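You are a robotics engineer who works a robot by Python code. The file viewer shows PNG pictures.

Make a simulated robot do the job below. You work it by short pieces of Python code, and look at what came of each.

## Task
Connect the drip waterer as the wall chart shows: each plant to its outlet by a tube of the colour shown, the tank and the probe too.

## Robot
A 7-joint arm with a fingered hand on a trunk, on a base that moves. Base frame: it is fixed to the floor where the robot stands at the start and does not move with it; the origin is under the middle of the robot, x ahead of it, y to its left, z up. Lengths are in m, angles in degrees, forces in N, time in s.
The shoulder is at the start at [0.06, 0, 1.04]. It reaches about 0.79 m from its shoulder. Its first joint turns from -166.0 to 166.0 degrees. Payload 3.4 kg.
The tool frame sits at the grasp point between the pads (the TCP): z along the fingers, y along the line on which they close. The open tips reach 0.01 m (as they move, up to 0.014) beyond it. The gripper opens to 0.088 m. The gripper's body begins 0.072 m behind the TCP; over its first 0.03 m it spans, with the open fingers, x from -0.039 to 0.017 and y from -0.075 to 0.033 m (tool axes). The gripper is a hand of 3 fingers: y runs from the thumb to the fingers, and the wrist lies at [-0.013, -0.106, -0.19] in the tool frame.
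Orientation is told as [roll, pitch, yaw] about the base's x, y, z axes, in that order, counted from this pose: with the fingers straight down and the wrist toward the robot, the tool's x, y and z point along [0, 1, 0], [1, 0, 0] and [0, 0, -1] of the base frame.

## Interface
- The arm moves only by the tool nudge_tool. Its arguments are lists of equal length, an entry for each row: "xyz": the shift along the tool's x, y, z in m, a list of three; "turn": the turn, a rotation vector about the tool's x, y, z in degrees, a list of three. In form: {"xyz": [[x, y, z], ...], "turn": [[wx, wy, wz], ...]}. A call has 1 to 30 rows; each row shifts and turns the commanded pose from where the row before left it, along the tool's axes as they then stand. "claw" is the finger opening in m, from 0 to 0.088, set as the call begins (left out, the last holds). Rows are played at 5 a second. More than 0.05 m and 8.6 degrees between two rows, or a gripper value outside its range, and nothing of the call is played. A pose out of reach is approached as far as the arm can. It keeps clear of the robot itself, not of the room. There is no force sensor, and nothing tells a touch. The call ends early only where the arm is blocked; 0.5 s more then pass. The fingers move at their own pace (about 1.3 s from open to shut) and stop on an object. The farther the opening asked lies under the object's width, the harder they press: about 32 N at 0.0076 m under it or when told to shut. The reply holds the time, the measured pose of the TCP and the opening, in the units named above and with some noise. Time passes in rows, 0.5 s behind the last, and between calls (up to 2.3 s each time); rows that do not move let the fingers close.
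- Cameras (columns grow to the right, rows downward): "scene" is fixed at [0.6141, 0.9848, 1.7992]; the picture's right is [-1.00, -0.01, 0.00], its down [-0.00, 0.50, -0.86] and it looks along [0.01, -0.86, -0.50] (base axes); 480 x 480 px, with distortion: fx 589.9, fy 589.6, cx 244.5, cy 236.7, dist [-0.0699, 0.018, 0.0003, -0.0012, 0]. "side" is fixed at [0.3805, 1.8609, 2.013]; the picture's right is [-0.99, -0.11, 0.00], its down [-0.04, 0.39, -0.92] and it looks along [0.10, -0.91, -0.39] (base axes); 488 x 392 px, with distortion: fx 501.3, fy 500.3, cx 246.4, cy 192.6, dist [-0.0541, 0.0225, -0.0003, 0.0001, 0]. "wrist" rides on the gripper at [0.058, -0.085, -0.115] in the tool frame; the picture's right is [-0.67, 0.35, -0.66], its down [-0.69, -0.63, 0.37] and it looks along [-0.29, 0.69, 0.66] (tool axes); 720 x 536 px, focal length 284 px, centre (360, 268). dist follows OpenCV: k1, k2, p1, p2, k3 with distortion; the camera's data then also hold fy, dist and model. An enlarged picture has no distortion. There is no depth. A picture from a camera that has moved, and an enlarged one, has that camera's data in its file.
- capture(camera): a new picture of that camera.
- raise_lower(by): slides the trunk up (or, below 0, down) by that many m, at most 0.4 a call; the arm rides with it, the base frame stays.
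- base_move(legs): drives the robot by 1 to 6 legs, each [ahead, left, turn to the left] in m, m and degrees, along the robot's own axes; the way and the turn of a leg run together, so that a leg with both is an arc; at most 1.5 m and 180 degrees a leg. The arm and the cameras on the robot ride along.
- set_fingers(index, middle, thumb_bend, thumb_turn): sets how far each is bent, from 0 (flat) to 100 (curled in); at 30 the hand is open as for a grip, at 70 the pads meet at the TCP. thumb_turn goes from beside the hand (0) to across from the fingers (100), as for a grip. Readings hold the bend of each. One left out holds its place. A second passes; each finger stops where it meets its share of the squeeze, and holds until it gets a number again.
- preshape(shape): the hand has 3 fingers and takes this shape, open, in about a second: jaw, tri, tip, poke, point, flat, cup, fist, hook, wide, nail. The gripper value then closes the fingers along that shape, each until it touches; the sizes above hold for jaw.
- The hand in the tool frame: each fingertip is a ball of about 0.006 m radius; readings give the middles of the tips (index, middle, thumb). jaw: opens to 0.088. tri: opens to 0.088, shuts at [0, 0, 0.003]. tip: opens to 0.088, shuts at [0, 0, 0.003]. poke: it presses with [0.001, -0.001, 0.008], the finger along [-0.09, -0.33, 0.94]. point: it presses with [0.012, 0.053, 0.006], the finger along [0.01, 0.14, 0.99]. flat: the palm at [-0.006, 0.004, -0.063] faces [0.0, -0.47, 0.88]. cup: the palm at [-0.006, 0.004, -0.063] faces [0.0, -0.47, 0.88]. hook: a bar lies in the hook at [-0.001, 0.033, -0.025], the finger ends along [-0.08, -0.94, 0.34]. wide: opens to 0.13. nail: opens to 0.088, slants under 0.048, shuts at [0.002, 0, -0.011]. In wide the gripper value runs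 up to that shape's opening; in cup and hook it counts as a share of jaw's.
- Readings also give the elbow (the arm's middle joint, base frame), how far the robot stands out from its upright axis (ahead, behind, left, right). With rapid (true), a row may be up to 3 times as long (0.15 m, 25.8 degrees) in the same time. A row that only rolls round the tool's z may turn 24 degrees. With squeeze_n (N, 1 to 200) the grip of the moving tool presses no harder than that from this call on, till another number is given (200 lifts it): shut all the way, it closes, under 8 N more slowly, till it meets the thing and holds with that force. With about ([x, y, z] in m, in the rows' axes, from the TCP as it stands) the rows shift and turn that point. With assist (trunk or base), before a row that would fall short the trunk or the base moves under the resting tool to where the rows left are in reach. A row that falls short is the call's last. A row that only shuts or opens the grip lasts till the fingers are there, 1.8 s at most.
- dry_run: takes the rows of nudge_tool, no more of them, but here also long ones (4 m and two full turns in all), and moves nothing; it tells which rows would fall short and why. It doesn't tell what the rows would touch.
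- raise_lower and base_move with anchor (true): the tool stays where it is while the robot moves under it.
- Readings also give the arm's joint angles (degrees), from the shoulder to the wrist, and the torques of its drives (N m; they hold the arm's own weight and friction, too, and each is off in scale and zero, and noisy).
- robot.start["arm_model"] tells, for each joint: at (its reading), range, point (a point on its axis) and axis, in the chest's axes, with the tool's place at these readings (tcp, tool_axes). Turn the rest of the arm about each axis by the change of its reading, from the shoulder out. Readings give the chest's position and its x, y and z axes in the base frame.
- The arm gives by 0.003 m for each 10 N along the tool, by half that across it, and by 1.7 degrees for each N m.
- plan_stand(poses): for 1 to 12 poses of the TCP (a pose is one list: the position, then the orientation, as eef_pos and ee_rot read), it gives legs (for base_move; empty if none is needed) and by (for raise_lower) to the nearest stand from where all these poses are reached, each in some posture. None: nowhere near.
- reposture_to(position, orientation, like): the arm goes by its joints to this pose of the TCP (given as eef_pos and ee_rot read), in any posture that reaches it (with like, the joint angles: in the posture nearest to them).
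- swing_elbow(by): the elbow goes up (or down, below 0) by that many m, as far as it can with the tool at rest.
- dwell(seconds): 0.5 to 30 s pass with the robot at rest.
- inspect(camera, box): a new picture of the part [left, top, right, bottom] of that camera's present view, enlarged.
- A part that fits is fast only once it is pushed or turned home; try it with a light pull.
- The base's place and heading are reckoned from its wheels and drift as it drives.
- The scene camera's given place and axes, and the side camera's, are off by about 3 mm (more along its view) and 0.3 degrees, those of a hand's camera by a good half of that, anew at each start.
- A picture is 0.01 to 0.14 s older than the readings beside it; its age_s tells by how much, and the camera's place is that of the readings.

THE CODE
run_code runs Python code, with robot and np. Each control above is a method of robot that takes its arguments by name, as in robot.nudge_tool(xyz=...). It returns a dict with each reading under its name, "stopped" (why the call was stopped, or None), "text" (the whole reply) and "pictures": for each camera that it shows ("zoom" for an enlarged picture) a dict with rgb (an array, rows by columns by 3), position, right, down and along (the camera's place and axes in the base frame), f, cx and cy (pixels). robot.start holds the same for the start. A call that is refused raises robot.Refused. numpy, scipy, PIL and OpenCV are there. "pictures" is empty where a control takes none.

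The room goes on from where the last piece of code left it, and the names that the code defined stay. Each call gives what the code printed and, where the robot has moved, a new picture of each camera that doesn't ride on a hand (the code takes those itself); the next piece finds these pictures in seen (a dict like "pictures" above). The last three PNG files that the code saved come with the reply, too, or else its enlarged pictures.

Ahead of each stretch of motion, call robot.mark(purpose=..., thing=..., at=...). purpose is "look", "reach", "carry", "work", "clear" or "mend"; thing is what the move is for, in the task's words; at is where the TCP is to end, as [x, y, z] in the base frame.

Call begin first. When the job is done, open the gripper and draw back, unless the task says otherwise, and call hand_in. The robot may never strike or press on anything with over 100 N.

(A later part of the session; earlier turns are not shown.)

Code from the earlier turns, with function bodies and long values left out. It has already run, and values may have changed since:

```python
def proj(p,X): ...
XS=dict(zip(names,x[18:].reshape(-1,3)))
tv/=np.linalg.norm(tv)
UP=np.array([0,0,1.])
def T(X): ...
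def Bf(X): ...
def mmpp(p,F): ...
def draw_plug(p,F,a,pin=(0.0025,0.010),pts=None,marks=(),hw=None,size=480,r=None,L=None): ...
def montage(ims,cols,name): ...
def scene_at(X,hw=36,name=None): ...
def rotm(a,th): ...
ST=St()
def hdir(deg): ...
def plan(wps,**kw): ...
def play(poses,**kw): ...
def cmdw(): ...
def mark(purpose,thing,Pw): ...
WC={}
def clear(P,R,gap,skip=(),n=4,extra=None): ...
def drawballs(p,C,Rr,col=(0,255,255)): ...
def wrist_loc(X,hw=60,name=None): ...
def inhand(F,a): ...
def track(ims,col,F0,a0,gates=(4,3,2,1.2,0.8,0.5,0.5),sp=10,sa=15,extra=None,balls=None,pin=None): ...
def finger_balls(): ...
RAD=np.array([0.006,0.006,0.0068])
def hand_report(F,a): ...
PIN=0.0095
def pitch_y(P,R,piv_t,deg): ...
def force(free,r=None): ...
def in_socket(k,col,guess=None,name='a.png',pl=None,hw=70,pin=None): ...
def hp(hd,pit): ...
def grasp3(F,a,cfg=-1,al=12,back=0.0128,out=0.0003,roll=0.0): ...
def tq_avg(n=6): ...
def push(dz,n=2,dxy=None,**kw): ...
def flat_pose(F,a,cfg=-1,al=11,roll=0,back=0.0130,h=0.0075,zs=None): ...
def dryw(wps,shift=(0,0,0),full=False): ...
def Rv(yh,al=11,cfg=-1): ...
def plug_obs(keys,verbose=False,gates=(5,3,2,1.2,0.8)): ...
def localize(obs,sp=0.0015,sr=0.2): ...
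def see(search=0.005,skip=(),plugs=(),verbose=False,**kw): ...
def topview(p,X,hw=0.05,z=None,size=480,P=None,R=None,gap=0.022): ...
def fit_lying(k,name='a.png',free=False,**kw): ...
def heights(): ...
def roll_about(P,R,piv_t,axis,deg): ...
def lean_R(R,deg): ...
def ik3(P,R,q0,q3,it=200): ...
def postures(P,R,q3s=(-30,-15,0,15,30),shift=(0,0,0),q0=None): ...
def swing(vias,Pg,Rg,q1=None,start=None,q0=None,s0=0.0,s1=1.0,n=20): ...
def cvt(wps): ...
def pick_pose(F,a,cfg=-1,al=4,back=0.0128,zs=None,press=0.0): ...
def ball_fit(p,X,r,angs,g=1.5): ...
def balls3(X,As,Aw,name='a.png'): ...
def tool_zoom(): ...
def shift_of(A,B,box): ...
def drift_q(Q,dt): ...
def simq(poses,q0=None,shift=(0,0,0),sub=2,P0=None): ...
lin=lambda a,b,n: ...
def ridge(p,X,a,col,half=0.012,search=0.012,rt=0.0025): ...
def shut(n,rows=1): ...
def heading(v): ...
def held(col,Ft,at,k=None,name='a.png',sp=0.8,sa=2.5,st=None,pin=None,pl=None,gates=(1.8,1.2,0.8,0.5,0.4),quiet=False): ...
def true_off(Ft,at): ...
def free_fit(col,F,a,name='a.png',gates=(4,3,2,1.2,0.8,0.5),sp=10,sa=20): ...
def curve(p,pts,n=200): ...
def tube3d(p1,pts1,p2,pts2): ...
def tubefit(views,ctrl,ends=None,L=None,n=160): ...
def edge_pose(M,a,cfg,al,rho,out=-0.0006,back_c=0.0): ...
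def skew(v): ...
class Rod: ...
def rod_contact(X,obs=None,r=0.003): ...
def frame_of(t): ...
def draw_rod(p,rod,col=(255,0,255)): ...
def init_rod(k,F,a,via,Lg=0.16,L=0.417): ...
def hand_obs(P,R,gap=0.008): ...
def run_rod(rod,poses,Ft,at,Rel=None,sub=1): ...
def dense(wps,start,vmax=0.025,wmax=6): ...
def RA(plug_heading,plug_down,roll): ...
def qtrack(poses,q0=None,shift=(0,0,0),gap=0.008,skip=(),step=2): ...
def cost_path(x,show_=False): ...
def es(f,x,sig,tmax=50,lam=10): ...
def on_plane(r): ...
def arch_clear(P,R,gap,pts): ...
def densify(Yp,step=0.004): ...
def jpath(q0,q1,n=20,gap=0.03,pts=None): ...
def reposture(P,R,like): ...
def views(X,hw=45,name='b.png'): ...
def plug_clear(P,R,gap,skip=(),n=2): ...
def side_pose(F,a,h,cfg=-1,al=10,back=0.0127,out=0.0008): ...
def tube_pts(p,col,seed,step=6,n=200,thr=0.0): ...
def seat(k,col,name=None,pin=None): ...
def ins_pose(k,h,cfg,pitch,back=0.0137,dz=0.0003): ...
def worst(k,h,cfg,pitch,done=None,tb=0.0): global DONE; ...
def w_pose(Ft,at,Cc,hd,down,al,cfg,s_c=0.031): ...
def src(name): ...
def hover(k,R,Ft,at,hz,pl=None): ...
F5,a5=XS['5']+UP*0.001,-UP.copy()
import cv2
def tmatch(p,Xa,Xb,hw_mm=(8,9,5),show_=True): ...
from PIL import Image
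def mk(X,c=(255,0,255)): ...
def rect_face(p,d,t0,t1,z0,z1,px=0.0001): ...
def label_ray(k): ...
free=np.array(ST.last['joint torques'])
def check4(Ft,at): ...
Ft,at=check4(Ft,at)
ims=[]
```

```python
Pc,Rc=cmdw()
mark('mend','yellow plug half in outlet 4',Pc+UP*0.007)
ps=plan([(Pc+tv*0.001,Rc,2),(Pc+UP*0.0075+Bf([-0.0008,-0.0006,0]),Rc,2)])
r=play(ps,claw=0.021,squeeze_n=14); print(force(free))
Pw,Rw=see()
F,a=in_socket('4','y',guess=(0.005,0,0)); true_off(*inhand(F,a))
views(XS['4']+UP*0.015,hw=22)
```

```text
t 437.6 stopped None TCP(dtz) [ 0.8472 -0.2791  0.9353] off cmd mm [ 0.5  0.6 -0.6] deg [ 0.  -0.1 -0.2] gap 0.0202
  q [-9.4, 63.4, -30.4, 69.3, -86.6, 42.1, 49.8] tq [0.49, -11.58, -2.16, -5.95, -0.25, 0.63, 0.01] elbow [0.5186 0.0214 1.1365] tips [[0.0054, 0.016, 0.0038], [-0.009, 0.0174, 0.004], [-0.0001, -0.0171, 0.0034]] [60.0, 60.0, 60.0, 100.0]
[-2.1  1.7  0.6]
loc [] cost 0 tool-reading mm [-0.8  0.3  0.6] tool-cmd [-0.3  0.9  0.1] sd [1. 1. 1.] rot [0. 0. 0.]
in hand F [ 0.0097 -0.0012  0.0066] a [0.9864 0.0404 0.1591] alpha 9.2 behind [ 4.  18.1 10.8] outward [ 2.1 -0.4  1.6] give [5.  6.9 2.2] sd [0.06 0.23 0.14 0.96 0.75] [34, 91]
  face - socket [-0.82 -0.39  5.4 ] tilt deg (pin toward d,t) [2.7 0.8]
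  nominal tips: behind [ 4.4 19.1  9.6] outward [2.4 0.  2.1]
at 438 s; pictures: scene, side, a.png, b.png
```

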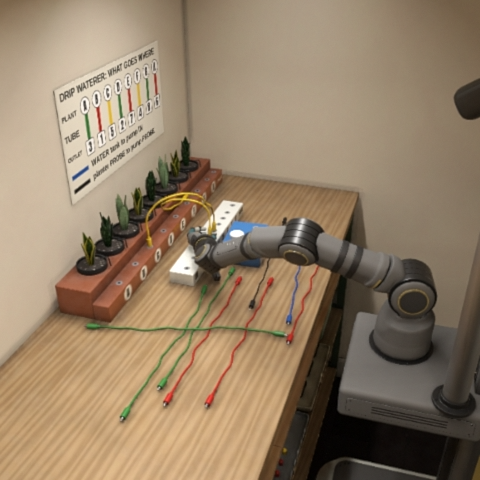

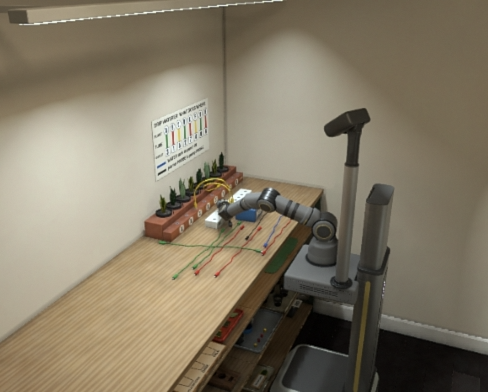

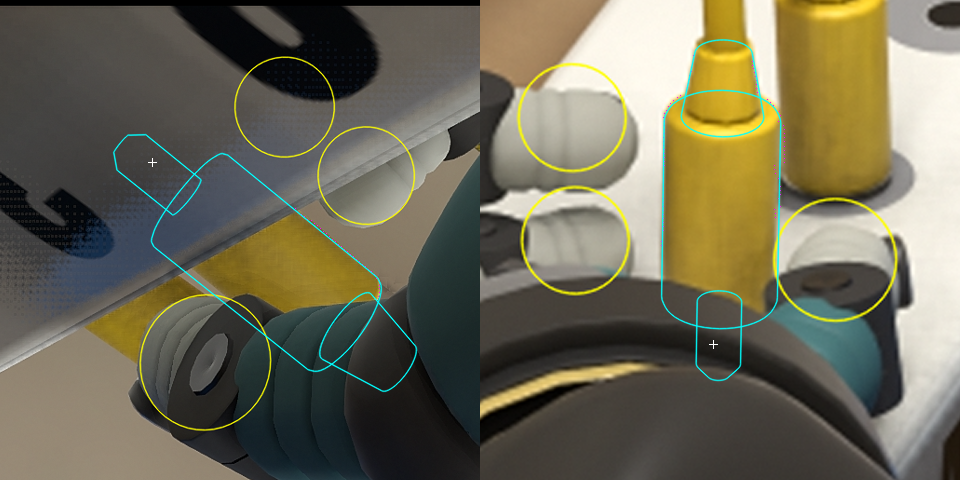

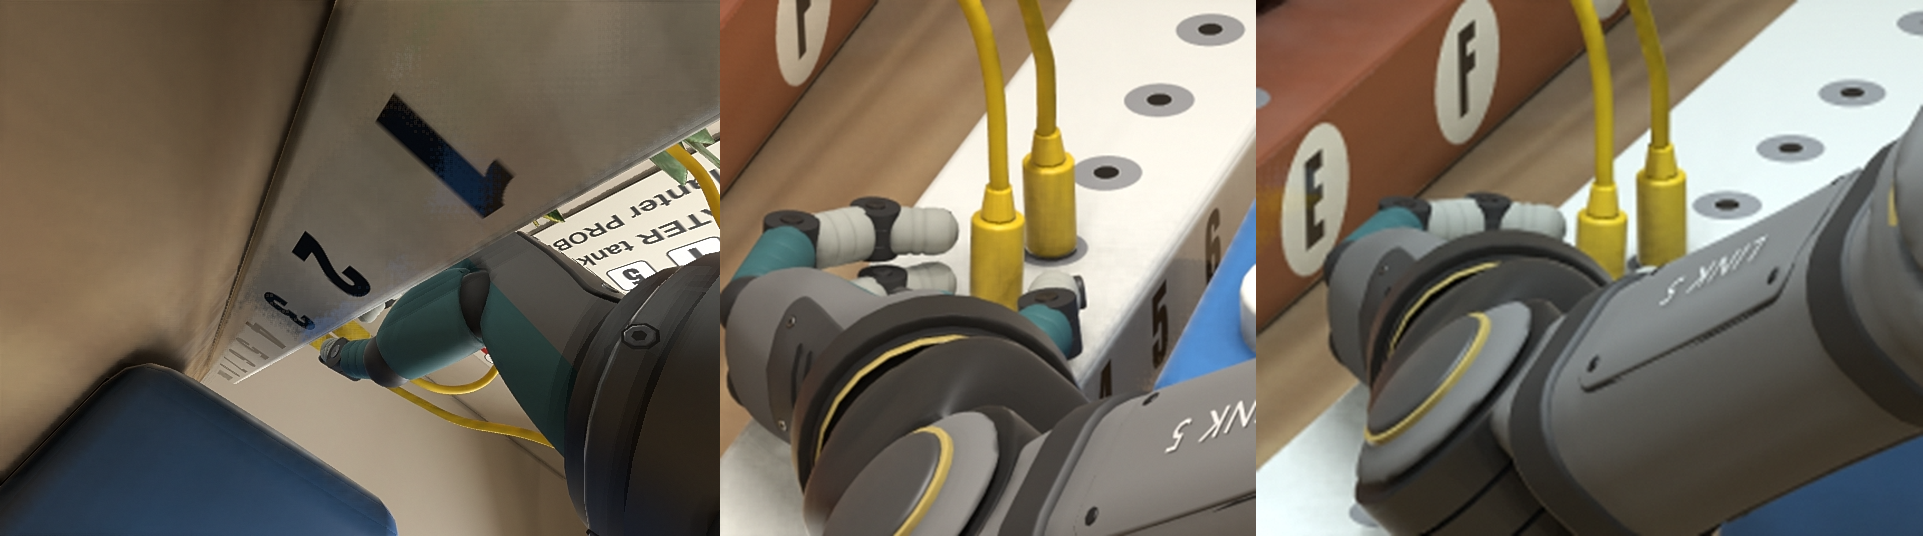

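```python
def label_box(k):
    tk=T(XS[k])[1]; cam=T(WC['pose'][0]); dk=0.8185+0.0128*(tk+0.163); p=wrist_loc(Bf([dk,tk,0.902]),int(np.clip(8/np.linalg.norm(cam-[dk,tk,0.9]),60,200)))
    im=rect_face(p,dk,tk+0.014,tk-0.014,0.886,0.9165,px=0.0001).astype(float); g=im.mean(2); gg=np.where(g>1,g,np.nan)
    rel=gg/np.nanpercentile(gg,70,axis=1)[:,None]; col=np.nan_to_num(rel,nan=1)<0.62; i=np.where(col.sum(0)>12)[0]; j=np.where(col.sum(1)>15)[0]
    im=np.clip(im/np.nanpercentile(gg,90)*220,0,255).astype(np.uint8).copy(); cv2.rectangle(im,(int(i[0]),int(j[0])),(int(i[-1]),int(j[-1])),(255,0,0),1)
    return np.round([((tk+0.014-0.0001*(i[0]+i[-1])/2)-(tk+0.00035))*1000,(cam[1]-tk)/(dk-cam[0]),916.5-0.1*j[0],916.5-0.1*j[-1]],2),im
L=[label_box(k) for k in '123']; print([l[0] for l in L],T(WC['pose'][0])); print('slope,icpt',np.polyfit([l[0][1] for l in L],[l[0][0] for l in L],1))
Image.fromarray(np.hstack([l[1][:300,:280] for l in L])).save('a.png')
Pw,Rw=WC['tool']; wz=wrist_loc(F5+UP*0.014,70); C,Rr=finger_balls(); bl=(Pw+C@Rw.T,Rr)
print(T(Pw),T(cmdw()[0]))
sz=scene_at(XS['4']+UP*0.02,9); im=sz['rgb'].copy(); tp=Pw+np.array(ST.last['fingertips'])@Rw.T
Image.fromarray(drawballs(sz,tp,RAD,(255,255,0))).resize((900,900),Image.LANCZOS).save('b.png'); print(RAD)
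```

```text
[array([  0.2 ,   0.52, 913.3 , 892.5 ]), array([  0.95,   1.62, 913.4 , 892.5 ]), array([  2.45,   2.75, 913.3 , 892.6 ])] [ 0.7812 -0.1432  0.8967]
slope,icpt [ 1.0104 -0.447 ]
[ 0.8464 -0.2788  0.9359] [ 0.8467 -0.2797  0.9359]
[0.006  0.006  0.0068]
at 438 s; pictures: a.png, b.png
```

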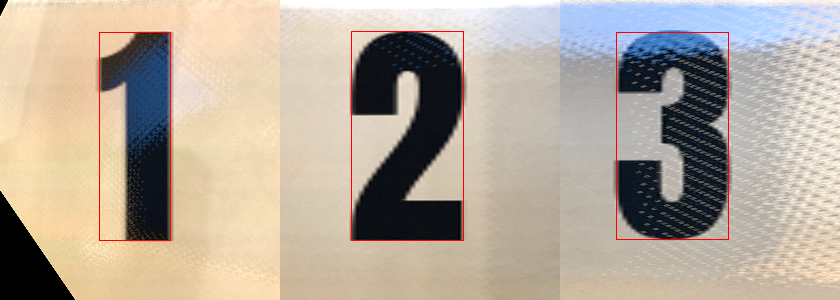

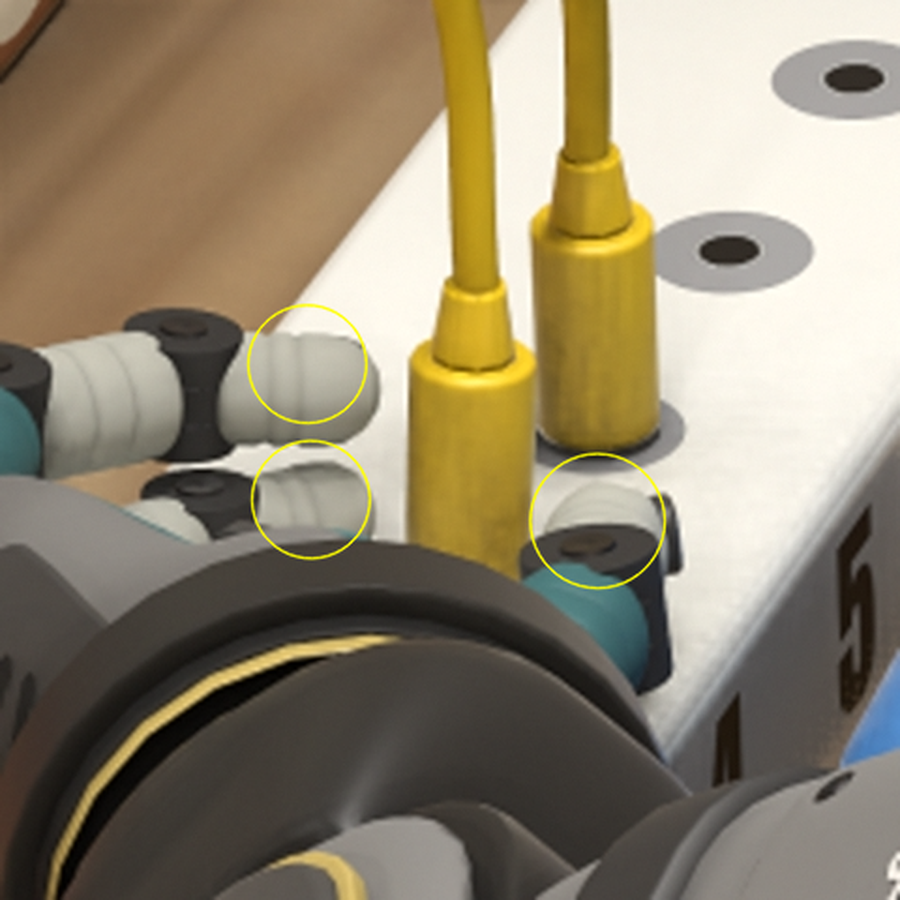

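```python
r=push(-0.0046,n=2,dxy=hdir(-99)*0.0018); free=np.array(r['joint torques'])
shut(7); shut(14); print(force(free))
def see_lab(ks='123',zc=901.9):
    """hand pose from the pump's numbers"""
    Pw,Rw=see(); L=[label_box(k)[0] for k in ks]; s,c=np.polyfit([l[1] for l in L],[l[0] for l in L],1); dz=zc-np.mean([(l[2]+l[3])/2 for l in L[:2]])
    e=Bf([-s/1000,-c/1000,dz/1000]); print('labels: shift mm',np.round(T(e)*1000,2),[round(l[2]-l[3],1) for l in L]); WC['tool']=(Pw+e,Rw); WC['pose']=(WC['pose'][0]+e,WC['pose'][1]); print('  tool-cmd',np.round(T(Pw+e-cmdw()[0])*1000,1)); return WC['tool']
Pw,Rw=see_lab()
F,a=in_socket('4','y',guess=(0.006,0,0)); true_off(*inhand(F,a))
Ft,at=held('y',*inhand(F,a),k='4',st=2.0,sp=0.8,sa=3,gates=(1.5,1.2,0.8,0.5,0.4),name='b.png'); true_off(Ft,at)
```

```text
t 438.7 stopped None TCP(dtz) [ 0.8464 -0.2816  0.9396] off cmd mm [-0.  -0.1 -0.9] deg [ 0.  -0.1 -0.1] gap 0.0202
  q [-9.4, 62.7, -30.6, 69.8, -86.7, 41.7, 49.6] tq [0.15, -12.32, -2.3, -5.41, -0.26, 0.73, 0.0] elbow [0.5162 0.0195 1.1349] tips [[0.0054, 0.016, 0.0038], [-0.009, 0.0174, 0.004], [-0.0001, -0.0171, 0.0034]] [60.0, 60.0, 60.0, 100.0]
t 440.1 stopped None TCP(dtz) [ 0.8468 -0.2815  0.9396] off cmd mm [ 0.3 -0.  -0.9] deg [ 0.  -0.1 -0.1] gap 0.0078
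  q [-9.4, 62.7, -30.6, 69.8, -86.7, 41.7, 49.6] tq [0.56, -11.69, -2.48, -4.82, -0.17, 0.9, -0.01] elbow [0.5162 0.0195 1.1349] tips [[0.005, 0.0095, 0.0042], [-0.0084, 0.0095, 0.0032], [0.0002, -0.012, 0.0024]] [66.0, 67.0, 65.0, 100.0]
t 440.6 stopped None TCP(dtz) [ 0.8461 -0.2809  0.9409] off cmd mm [-0.4  0.6  0.4] deg [-0.  -0.2 -0.1] gap 0.0064
  q [-9.4, 62.7, -30.6, 69.7, -86.7, 41.7, 49.6] tq [0.86, -10.79, -2.04, -4.31, 0.01, 0.92, 0.05] elbow [0.5162 0.0195 1.1349] tips [[0.0067, 0.0091, 0.0039], [-0.0102, 0.0085, 0.0028], [0.0013, -0.0107, 0.0016]] [66.0, 68.0, 65.0, 100.0]
[1.4 0.7 2.2]
loc [] cost 0 tool-reading mm [-1.3  0.5  0.8] tool-cmd [-1.7  1.1  1.3] sd [1. 1. 1.] rot [0. 0. 0.]
labels: shift mm [ 0.35  0.1  -1.45] [np.float64(21.6), np.float64(21.6), np.float64(21.6)]
  tool-cmd [-1.4  1.2 -0.2]
in hand F [ 0.0098 -0.003   0.0027] a [0.9081 0.1667 0.384 ] alpha 22.9 behind [ 0.4 16.2  9.5] outward [-2.3 -7.9 -2.3] give [ 0.1  3.9 -6.7] sd [0.07 0.3  0.15 0.63 0.84] [28, 52]
  face - socket [-3.32  2.17 10.3 ] tilt deg (pin toward d,t) [  7.7 -13.7]
  nominal tips: behind [ 3.5 17.2  8.5] outward [-2.3 -8.1 -3.9]
in hand F [ 0.0099 -0.0028  0.003 ] a [0.9029 0.2438 0.3541] alpha 21.4 behind [-0.4 15.4 10.2] outward [-2.  -7.2 -1.9] give [-0.1  4.6 -7.4] sd [0.18 0.77 0.21 1.27 2.4 ] [34, 52]
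  cost 3.1 scene shift mm [1.6 0.4 0. ] tool-cmd [ 0.2  1.5 -0.2]
  pin tip - socket mm [0.48 0.16 1.15] face - socket [-1.56  2.27 10.19] tilt deg [ 12.3 -12.7]
  nominal tips: behind [ 3.7 17.6  8.7] outward [-2.  -7.5 -3.4]
at 441 s; pictures: scene, side, a.png, b.png
```

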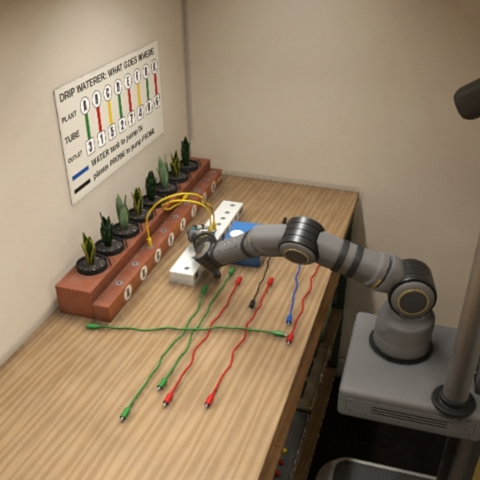

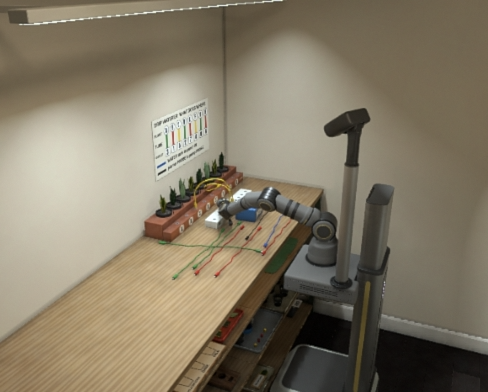

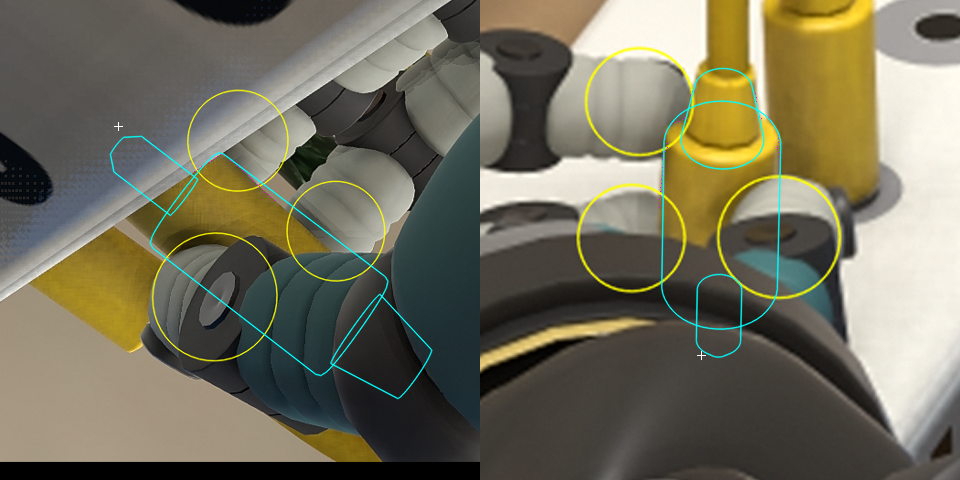

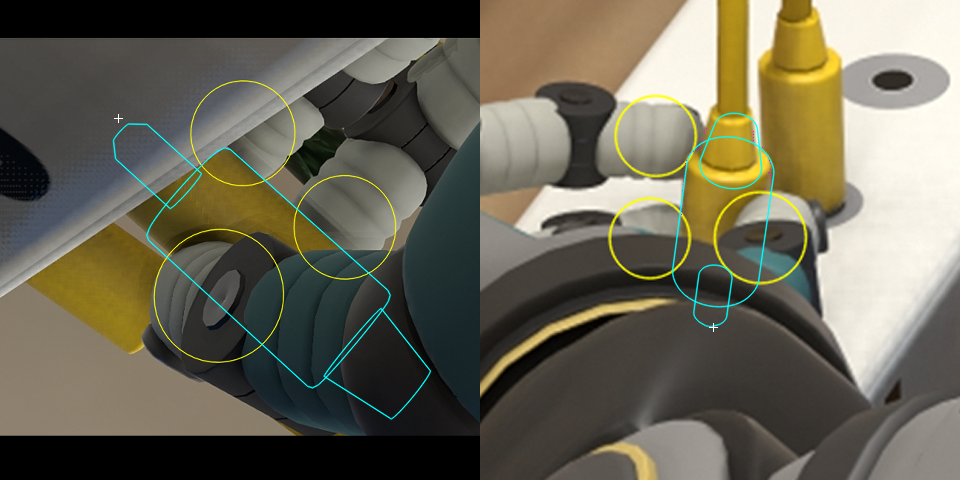

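```python
sz=scene_at(XS['4']+UP*0.02,9); im=sz['rgb'].copy()
for X in (F5+UP*0.024,XS['4']+UP*0.029,XS['4']+UP*0.037):
    u=proj(sz,X); cv2.drawMarker(im,(int(round(u[0])),int(round(u[1]))),(0,0,255),cv2.MARKER_CROSS,10,1)
Image.fromarray(im).resize((900,900),Image.LANCZOS).save('a.png')
print(tmatch(sz,F5+UP*0.024,XS['4']+UP*0.029,hw_mm=(4.5,9,3.5))[:2])
views(XS['4']+UP*0.018,hw=14)
```

```text
(array([ 2.9065, -0.1938]), np.float32(0.82975864))
at 441 s; pictures: a.png, b.png
```

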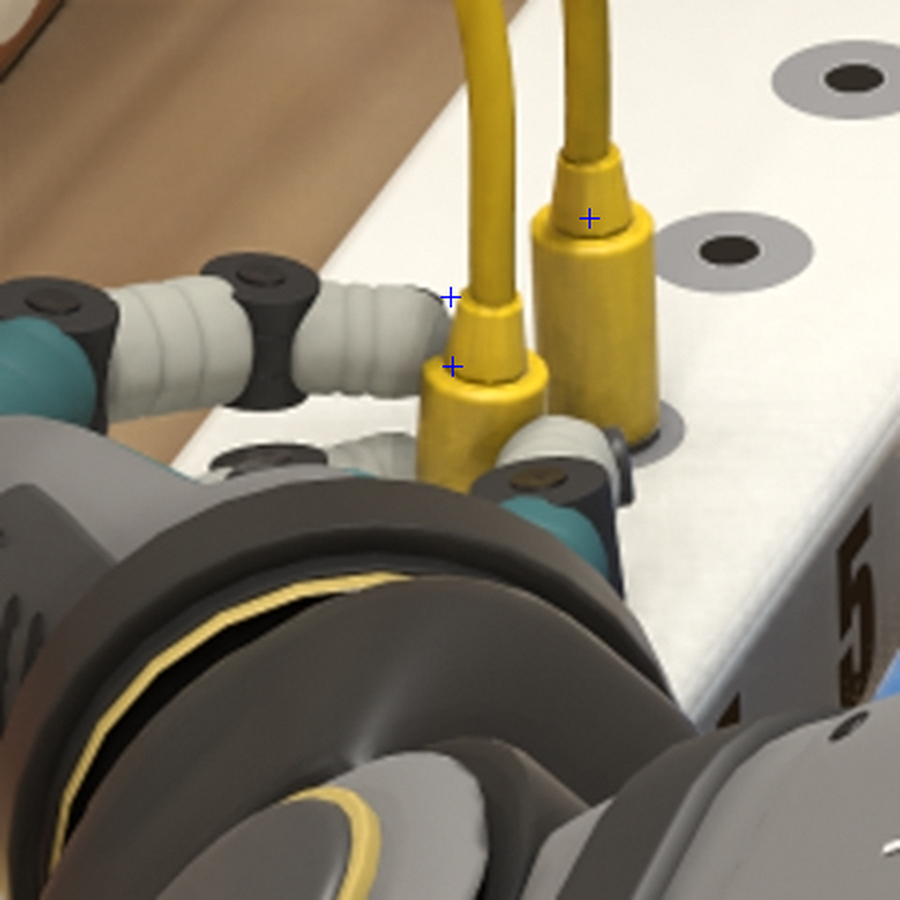

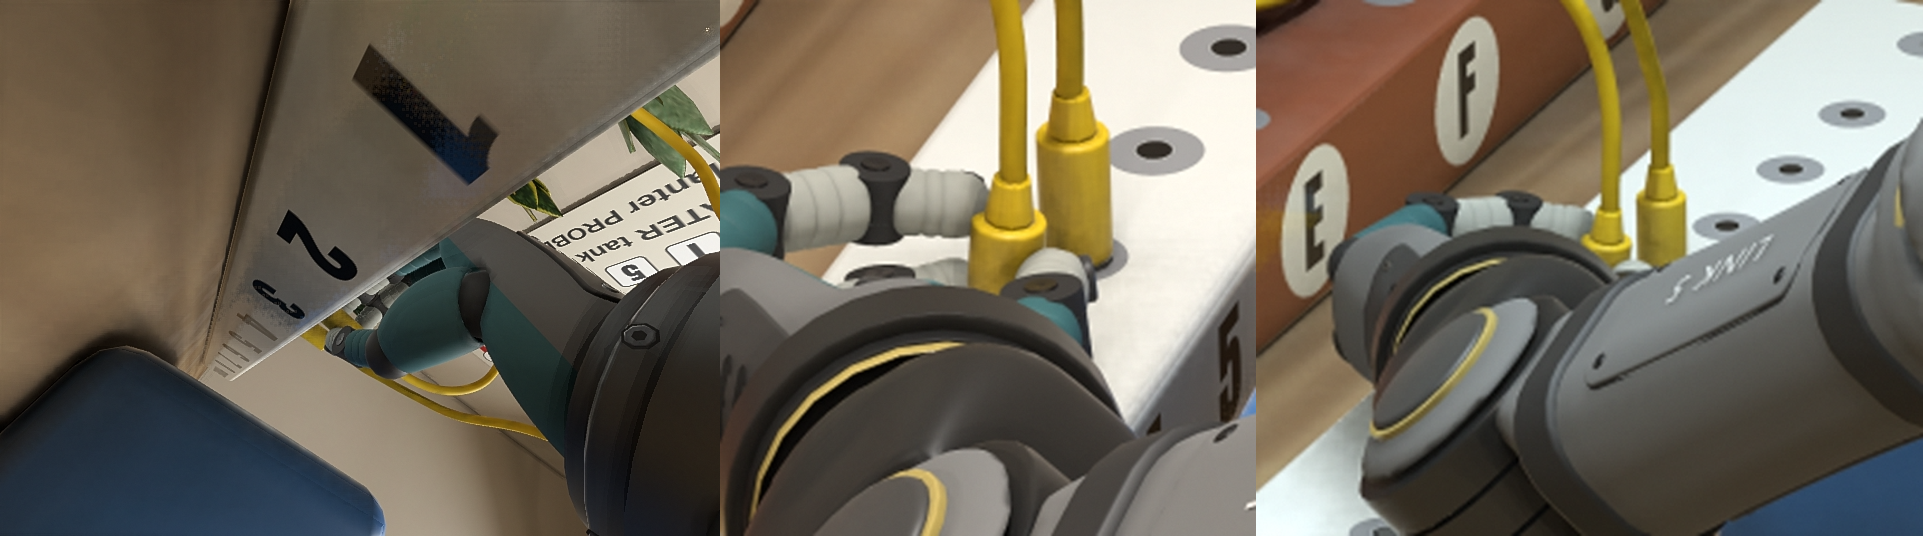

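```python
Pw,Rw=see_lab()
X=XS['4']; wz=wrist_loc(X+0.018*UP,60); C,Rr=finger_balls(); balls=(Pw+C@Rw.T,Rr); tp=Pw+np.array(ST.last['fingertips'])@Rw.T
S5=F5+UP*0.024; o=np.array([485,369.])*480/900-(np.array([592,222.])*480/900-proj(sz,S5))*0
def ex(F,a):
    s=(X[2]-0.002-F[2])/a[2]; return np.r_[((F+s*a-X)[:2])/0.0005,(proj(sz,F-0.024*a)-o)*mmpp(sz,F)/0.3,(F[2]-X[2]-0.0052)/0.0007]
for td,tt in((6,0),(6,-4),(6,4)):
    a=Bf([np.tan(np.radians(td)),np.tan(np.radians(tt)),-1]); a/=np.linalg.norm(a); F=X-0.002*UP-0.007*a
    F,a,u=track([wz],'y',F,a,gates=(1.5,1,0.8,0.5),sp=6,sa=20,extra=ex,balls=balls); print(np.round(T(F-X)*1000,2),np.round(np.degrees(T(a)[:2]),1),round(WC['so'].cost,1)); hand_report(*inhand(F,a))
q=dict(wz); q['rgb']=drawballs(wz,tp,RAD,(255,255,0)); q2=dict(sz); q2['rgb']=drawballs(sz,tp,RAD,(255,255,0))
montage([draw_plug(q,F,a,pts=u[0],hw=24/mmpp(wz,F),marks=[X],pin=(0.0025,PIN),size=700),draw_plug(q2,F,a,hw=24/mmpp(sz,F),marks=[X],pin=(0.0025,PIN),size=700)],2,'a.png')
```

```text
loc [] cost 0 tool-reading mm [-1.3  0.5  0.8] tool-cmd [-1.7  1.1  1.3] sd [1. 1. 1.] rot [0. 0. 0.]
labels: shift mm [ 0.35  0.1  -1.45] [np.float64(21.6), np.float64(21.6), np.float64(21.6)]
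  tool-cmd [-1.4  1.2 -0.2]
[-1.06 -0.51  4.59] [5.4 2.4] 1.7
in hand F [ 0.015  -0.0004  0.006 ] a [0.9887 0.0841 0.1242] alpha 7.2 behind [ 7.7 24.6 15. ] outward [1.  0.  2.7] give [-2.3 -1.5 -3.8] sd [0.22 0.69 0.58 1.92 1.63] [14]
[-1.08 -0.5   4.63] [5.4 2.2] 1.8
in hand F [ 0.015  -0.0004  0.006 ] a [0.9882 0.0848 0.1272] alpha 7.3 behind [ 7.7 24.5 15. ] outward [ 1.  -0.   2.6] give [-2.2 -1.4 -3.9] sd [0.21 0.69 0.58 1.87 1.63] [17]
[-1.05 -0.51  4.57] [5.4 2.5] 1.7
in hand F [ 0.0151 -0.0004  0.006 ] a [0.989  0.0833 0.1226] alpha 7.1 behind [ 7.7 24.6 15. ] outward [1.1 0.1 2.7] give [-2.3 -1.5 -3.8] sd [0.22 0.69 0.58 1.93 1.64] [14]
at 441 s; pictures: a.png
```

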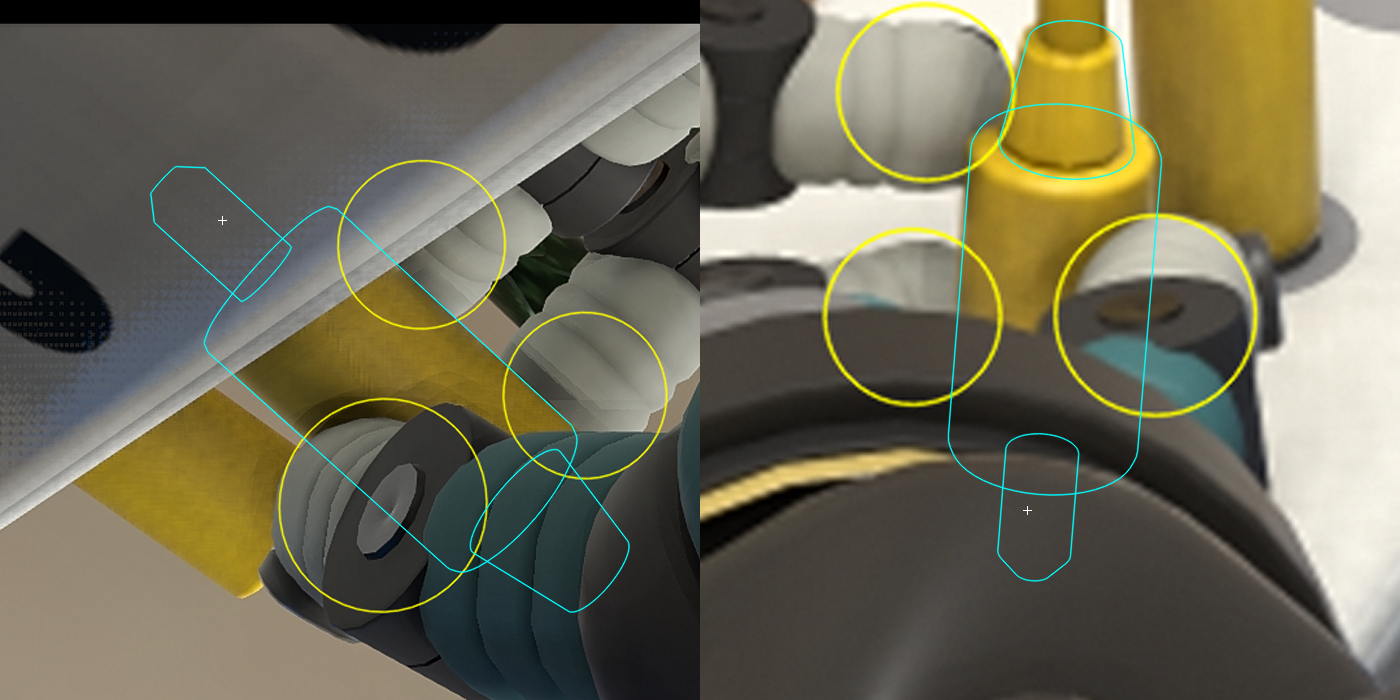

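```python
Pc,Rc=cmdw()
ps=plan([(Pc,Rc,1),(Pc-UP*0.0027+hdir(-99)*0.0014+hdir(-9)*0.0003,Rc,1.5)])
r=play(ps,claw=0.017,squeeze_n=7); free=np.array(r['joint torques'])
shut(7); shut(14); print(force(free))
def fit4(k='4',col='y',h0=0.005,sh=0.0015,lab='123',starts=((5,0),(2,0),(0,0))):
    Pw,Rw=see_lab(lab); X=XS[k]; wz=wrist_loc(X+0.018*UP,60); sz=scene_at(X+UP*0.02,9); C,Rr=finger_balls(); balls=(Pw+C@Rw.T,Rr); tp=Pw+np.array(ST.last['fingertips'])@Rw.T; best=None
    def ex(F,a):
        s=(X[2]-0.002-F[2])/a[2]; return np.r_[((F+s*a-X)[:2])/0.0005,(F[2]-X[2]-h0)/sh]
    for td,tt in starts:
        a=Bf([np.tan(np.radians(td)),np.tan(np.radians(tt)),-1]); a/=np.linalg.norm(a); F=X-0.002*UP-(h0+0.002)*a
        F,a,u=track([wz,sz],col,F,a,gates=(1.5,1,0.8,0.5),sp=6,sa=20,extra=ex,balls=balls); s_=sum(WC['ne'])-WC['so'].cost
        print('  ',np.round(T(F-X)*1000,2),np.round(np.degrees(T(a)[:2]),1),round(WC['so'].cost,1),WC['ne'])
        if best is None or s_>best[0]: best=(s_,F,a,u)
    _,F,a,u=best; hand_report(*inhand(F,a)); true_off(*inhand(F,a)); ims=[]
    for p,uu in zip((wz,sz),u):
        q=dict(p); q['rgb']=drawballs(p,tp,RAD,(255,255,0)); ims.append(draw_plug(q,F,a,pts=uu,hw=24/mmpp(p,F),marks=[X],pin=(0.0025,PIN),size=700))
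    montage(ims,2,'a.png'); print('face - socket',np.round(T(F-X)*1000,2),'tilt',np.round(np.degrees(T(a)[:2]),1)); return F,a
F,a=fit4()
```

```text
t 442.5 stopped None TCP(dtz) [ 0.8462 -0.2837  0.9385] off cmd mm [-0.3 -0.8  0.7] deg [ 0.  -0.1 -0.2] gap 0.0163
  q [-9.0, 63.3, -30.6, 69.2, -86.7, 41.6, 49.6] tq [0.32, -11.54, -2.39, -6.01, -0.33, 0.68, 0.08] elbow [0.5155 0.0192 1.1357] tips [[0.0057, 0.0148, 0.004], [-0.0098, 0.0139, 0.0029], [0.0009, -0.0151, 0.003]] [62.0, 62.0, 63.0, 100.0]
t 443.6 stopped None TCP(dtz) [ 0.846  -0.2836  0.9383] off cmd mm [-0.5 -0.7  0.5] deg [ 0.  -0.1 -0.2] gap 0.0079
  q [-9.1, 63.3, -30.6, 69.2, -86.7, 41.6, 49.7] tq [0.19, -12.04, -2.31, -5.41, -0.27, 0.74, 0.05] elbow [0.5155 0.0192 1.1357] tips [[0.0047, 0.01, 0.004], [-0.0092, 0.0088, 0.0034], [-0.0001, -0.0107, 0.0015]] [66.0, 67.0, 66.0, 100.0]
t 444.1 stopped None TCP(dtz) [ 0.8463 -0.2837  0.9385] off cmd mm [-0.3 -0.7  0.7] deg [ 0.  -0.1 -0.2] gap 0.007
  q [-9.1, 63.3, -30.6, 69.1, -86.7, 41.6, 49.7] tq [0.3, -11.61, -2.28, -5.62, -0.24, 0.76, 0.04] elbow [0.5155 0.0192 1.1357] tips [[0.0039, 0.0095, 0.0035], [-0.0092, 0.0088, 0.0034], [-0.0001, -0.0099, 0.002]] [67.0, 68.0, 66.0, 100.0]
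[ 1.7 -0.9 -0.2]
loc [] cost 0 tool-reading mm [-1.  -0.1 -0.4] tool-cmd [-1.3 -0.8  0.3] sd [1. 1. 1.] rot [0. 0. 0.]
labels: shift mm [ 0.28  0.85 -0.93] [np.float64(21.6), np.float64(21.5), np.float64(21.6)]
  tool-cmd [-1.   0.1 -0.6]
   [-0.41 -0.43  4.1 ] [0.2 0.6] 6.8 [22, 51]
   [-0.41 -0.45  4.07] [0.1 0.7] 7.1 [23, 51]
   [-0.39 -0.43  4.08] [0.2 0.7] 6.9 [22, 51]
in hand F [ 0.0129 -0.0006  0.003 ] a [ 0.9857 -0.0012  0.1685] alpha 9.7 behind [ 8.8 21.7 13. ] outward [-2.  -4.1 -1.2] give [-2.2 -2.3 -3.9] sd [0.14 0.58 0.47 1.85 1.1 ] [22, 51]
  nominal tips: behind [ 7.  21.7 12.2] outward [-1.7 -4.2 -2.1]
face - socket [-0.41 -0.45  4.07] tilt [0.1 0.7]
at 444 s; pictures: scene, side, a.png
```

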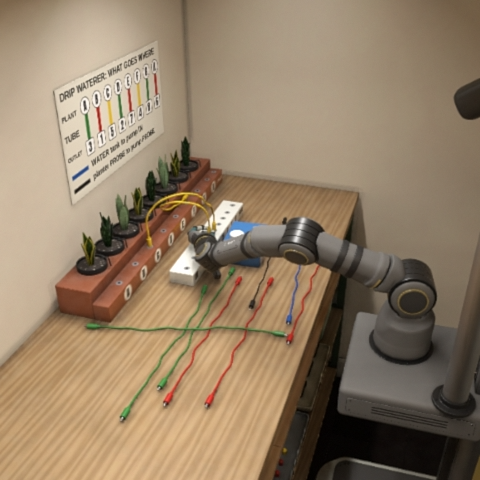

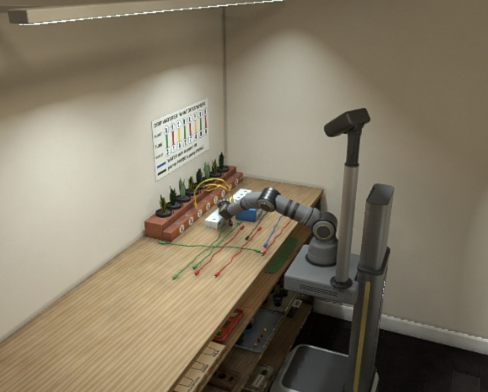

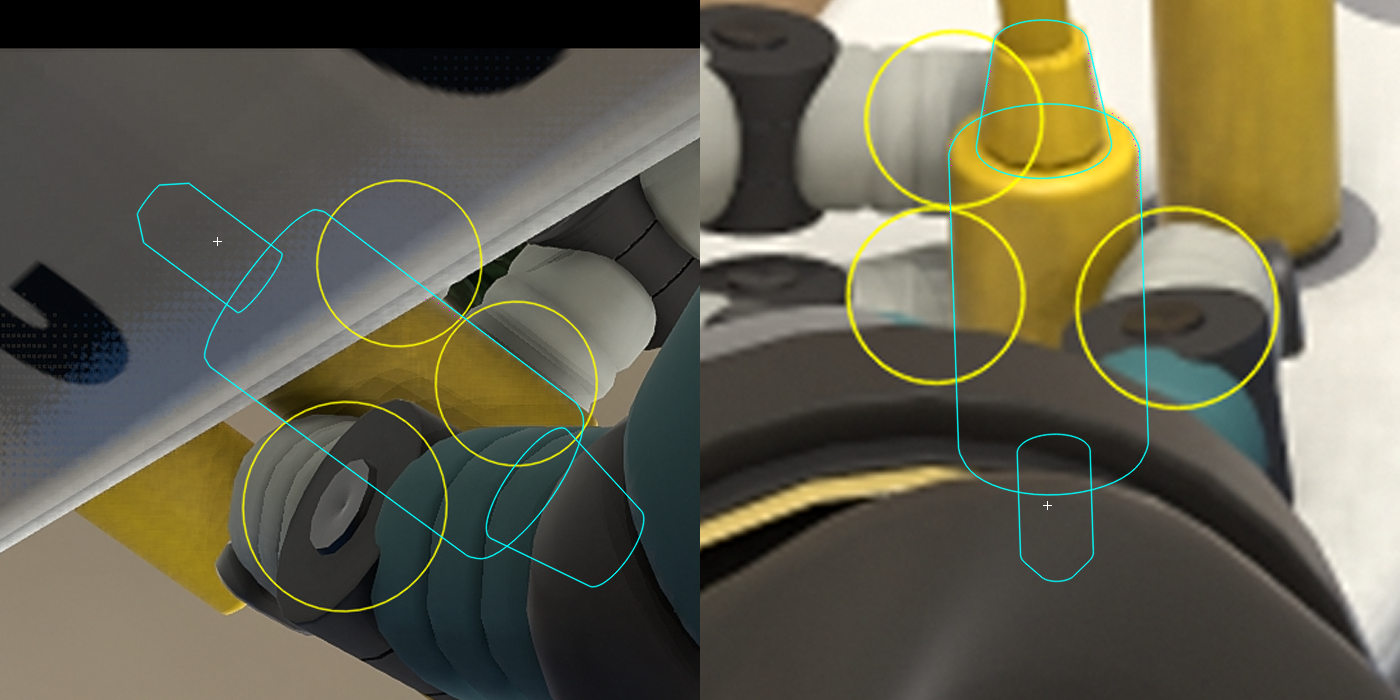

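```python
mark('work','second yellow tube into outlet 4',ins_pose('4',-99,1,10.5)[0])
r=push(0.0075,n=4,dxy=-hdir(-99)*0.0007+hdir(-9)*0.0006,squeeze_n=17); print(force(free))
F,a=fit4(h0=0.002,sh=0.003,starts=((0,0),(3,0),(0,-4)))
print(tmatch(scene_at(XS['4']+UP*0.02,9),F5+UP*0.024,XS['4']+UP*0.025,hw_mm=(4.5,9,3.5))[:2])
```

```text
t 445.5 stopped None TCP(dtz) [ 0.8468 -0.2829  0.9338] off cmd mm [-0.5 -0.5  3.5] deg [-0.2 -0.2 -0.2] gap 0.007
  q [-9.1, 64.1, -30.6, 68.8, -86.9, 41.9, 50.4] tq [0.22, -7.74, 0.13, -2.16, 0.54, -0.78, 0.39] elbow [0.5164 0.0179 1.1292] tips [[0.002, 0.0079, 0.0027], [-0.0092, 0.0078, 0.0033], [-0.0027, -0.0102, 0.0017]] [67.0, 69.0, 66.0, 100.0]
[ 3.9 -1.9  7.3]
loc [] cost 0 tool-reading mm [-0.9  0.2  0.8] tool-cmd [-1.4 -0.4  4.3] sd [1. 1. 1.] rot [0. 0. 0.]
labels: shift mm [-0.61  0.71 -0.8 ] [np.float64(24.9), np.float64(21.1), np.float64(21.0)]
  tool-cmd [-2.   0.3  3.5]
   [-0.13  0.06  3.55] [-0.4 -2.3] 6.9 [19, 50]
   [-0.1   0.05  3.49] [-0.4 -2.2] 6.9 [19, 49]
   [-0.08  0.06  3.6 ] [-0.3 -2.2] 7.4 [19, 52]
in hand F [0.01   0.     0.0027] a [ 0.9764 -0.0078  0.2159] alpha 12.5 behind [ 7.9 18.7 12.6] outward [-1.7 -4.7 -1.8] give [-4.5 -3.5 -2.8] sd [0.13 0.37 0.29 1.35 0.89] [19, 52]
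  nominal tips: behind [ 4.  18.6  9.2] outward [-1.7 -4.9 -2.3]
face - socket [-0.08  0.06  3.6 ] tilt [-0.3 -2.2]
(array([-1.1626, -1.9377]), np.float32(0.96039975))
at 446 s; pictures: scene, side, a.png
```

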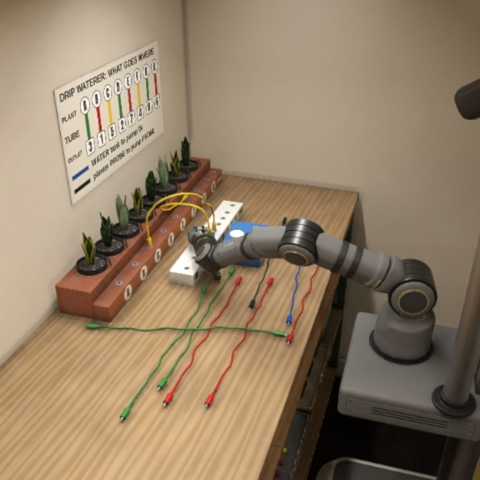

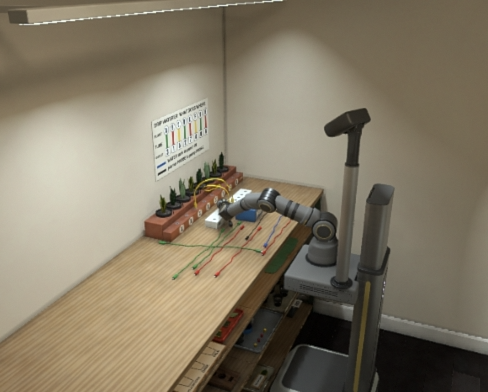

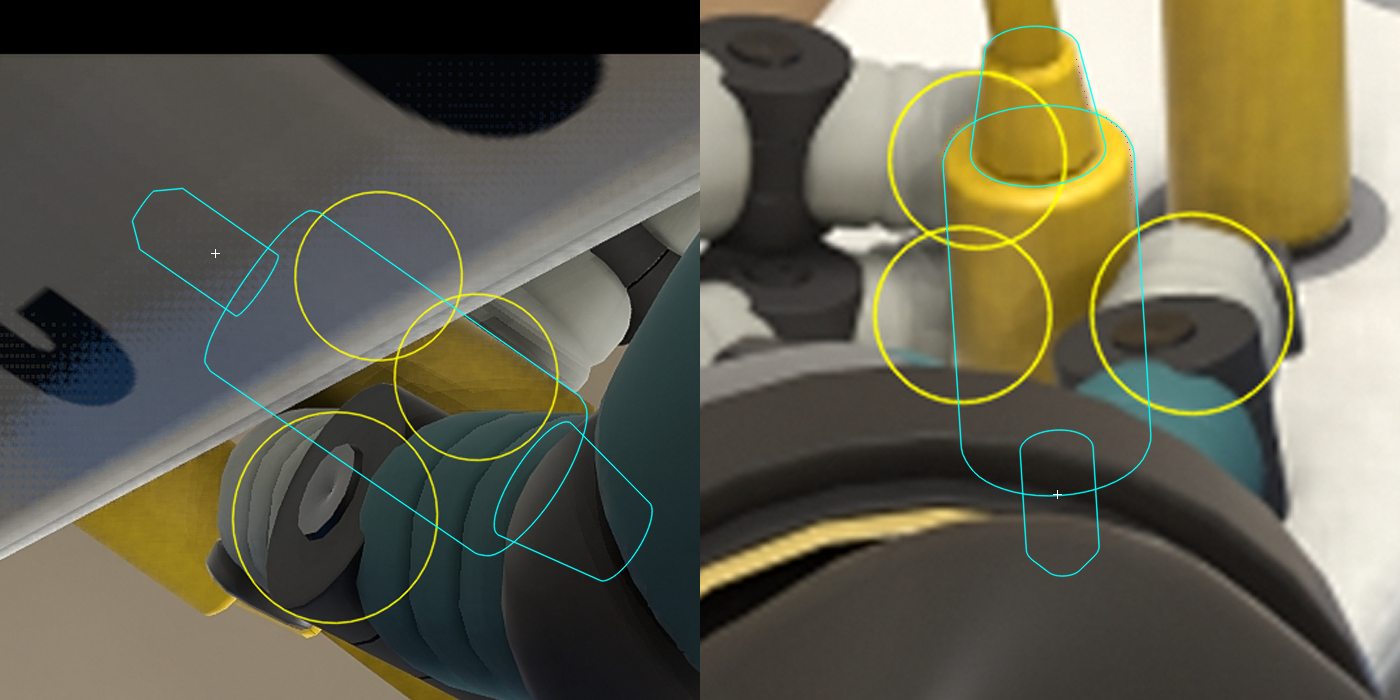

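```python
def about(P,R,piv,axis,deg):
    M=rotm(axis/np.linalg.norm(axis),np.radians(deg)); return piv+M@(P-piv),M@R
Pc,Rc=cmdw(); piv=Pc-UP*0.008+Rc[:,2]*0.003
P2,R2=about(Pc,Rc,piv,np.cross(UP,hdir(-99)),1.5); print('pitch',np.degrees(np.arcsin(-R2[2,2])),np.round(T(P2-Pc)*1000,2))
r=play(plan([(P2-UP*0.0045+hdir(-9)*0.0002,R2,3)])); print(force(free))
def fit4b(**kw):
    Pw,Rw=see(); e=Bf([0.0001,0.0007,-0.0009]); 
    global see_lab
    old=see_lab
    def f(ks): WC['tool']=(Pw+e,Rw); WC['pose']=(WC['pose'][0]+e,WC['pose'][1]); return WC['tool']
    see_lab=f
    try: return fit4(**kw)
    finally: see_lab=old
F,a=fit4b(h0=0.001,sh=0.003,starts=((0,0),(3,0),(0,-4)))
print(tmatch(scene_at(XS['4']+UP*0.02,9),F5+UP*0.024,XS['4']+UP*0.025,hw_mm=(4.5,9,3.5))[:2]); print(clear(*WC['tool'],0.007,n=5))
```

```text
pitch 11.72772105085198 [-0.04 -0.22  0.07]
t 446.9 stopped None TCP(dtz) [ 0.8478 -0.2837  0.932 ] off cmd mm [ 0.5 -1.1  6.2] deg [-0.6  0.1 -0.3] gap 0.0066
  q [-8.6, 64.1, -30.1, 68.2, -86.2, 41.4, 49.9] tq [0.12, -5.61, 1.88, 0.14, 1.09, -1.64, 0.4] elbow [0.5171 0.0149 1.1333] tips [[0.004, 0.0094, 0.0037], [-0.0102, 0.0092, 0.003], [-0.0031, -0.0101, 0.0028]] [67.0, 67.0, 66.0, 100.0]
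[ 6.4 -3.4 11.5]
loc [] cost 0 tool-reading mm [-0.8  0.6  2.1] tool-cmd [-0.3 -0.5  8.2] sd [1. 1. 1.] rot [0. 0. 0.]
   [0.04 0.02 1.2 ] [-0.7 -0.4] 1.0 [2, 6]
   [-0.16  0.    1.  ] [ 3. -0.] 0.0 [0, 0]
   [0.5  0.56 3.95] [-2.2 -6.4] 9.1 [17, 51]
in hand F [ 0.0092 -0.0015  0.002 ] a [ 0.9516 -0.0305  0.3059] alpha 17.8 behind [ 4.7 18.4 11.2] outward [-3.2 -6.9 -4.5] give [-1.3 -0.3 -3.2] sd [0.13 0.27 0.19 1.12 0.95] [17, 51]
  nominal tips: behind [ 2.8 17.   7.9] outward [-2.5 -7.1 -3.6]
face - socket [0.5  0.56 3.95] tilt [-2.2 -6.4]
(array([-2.9065, -1.7439]), np.float32(0.9121529))
[('itip-pump', 1.9), ('index-pump', 2.5), ('cam-table', 3.3), ('thumb-pump', 5.3), ('ttip-pump', 5.6)]
at 447 s; pictures: scene, side, a.png
```

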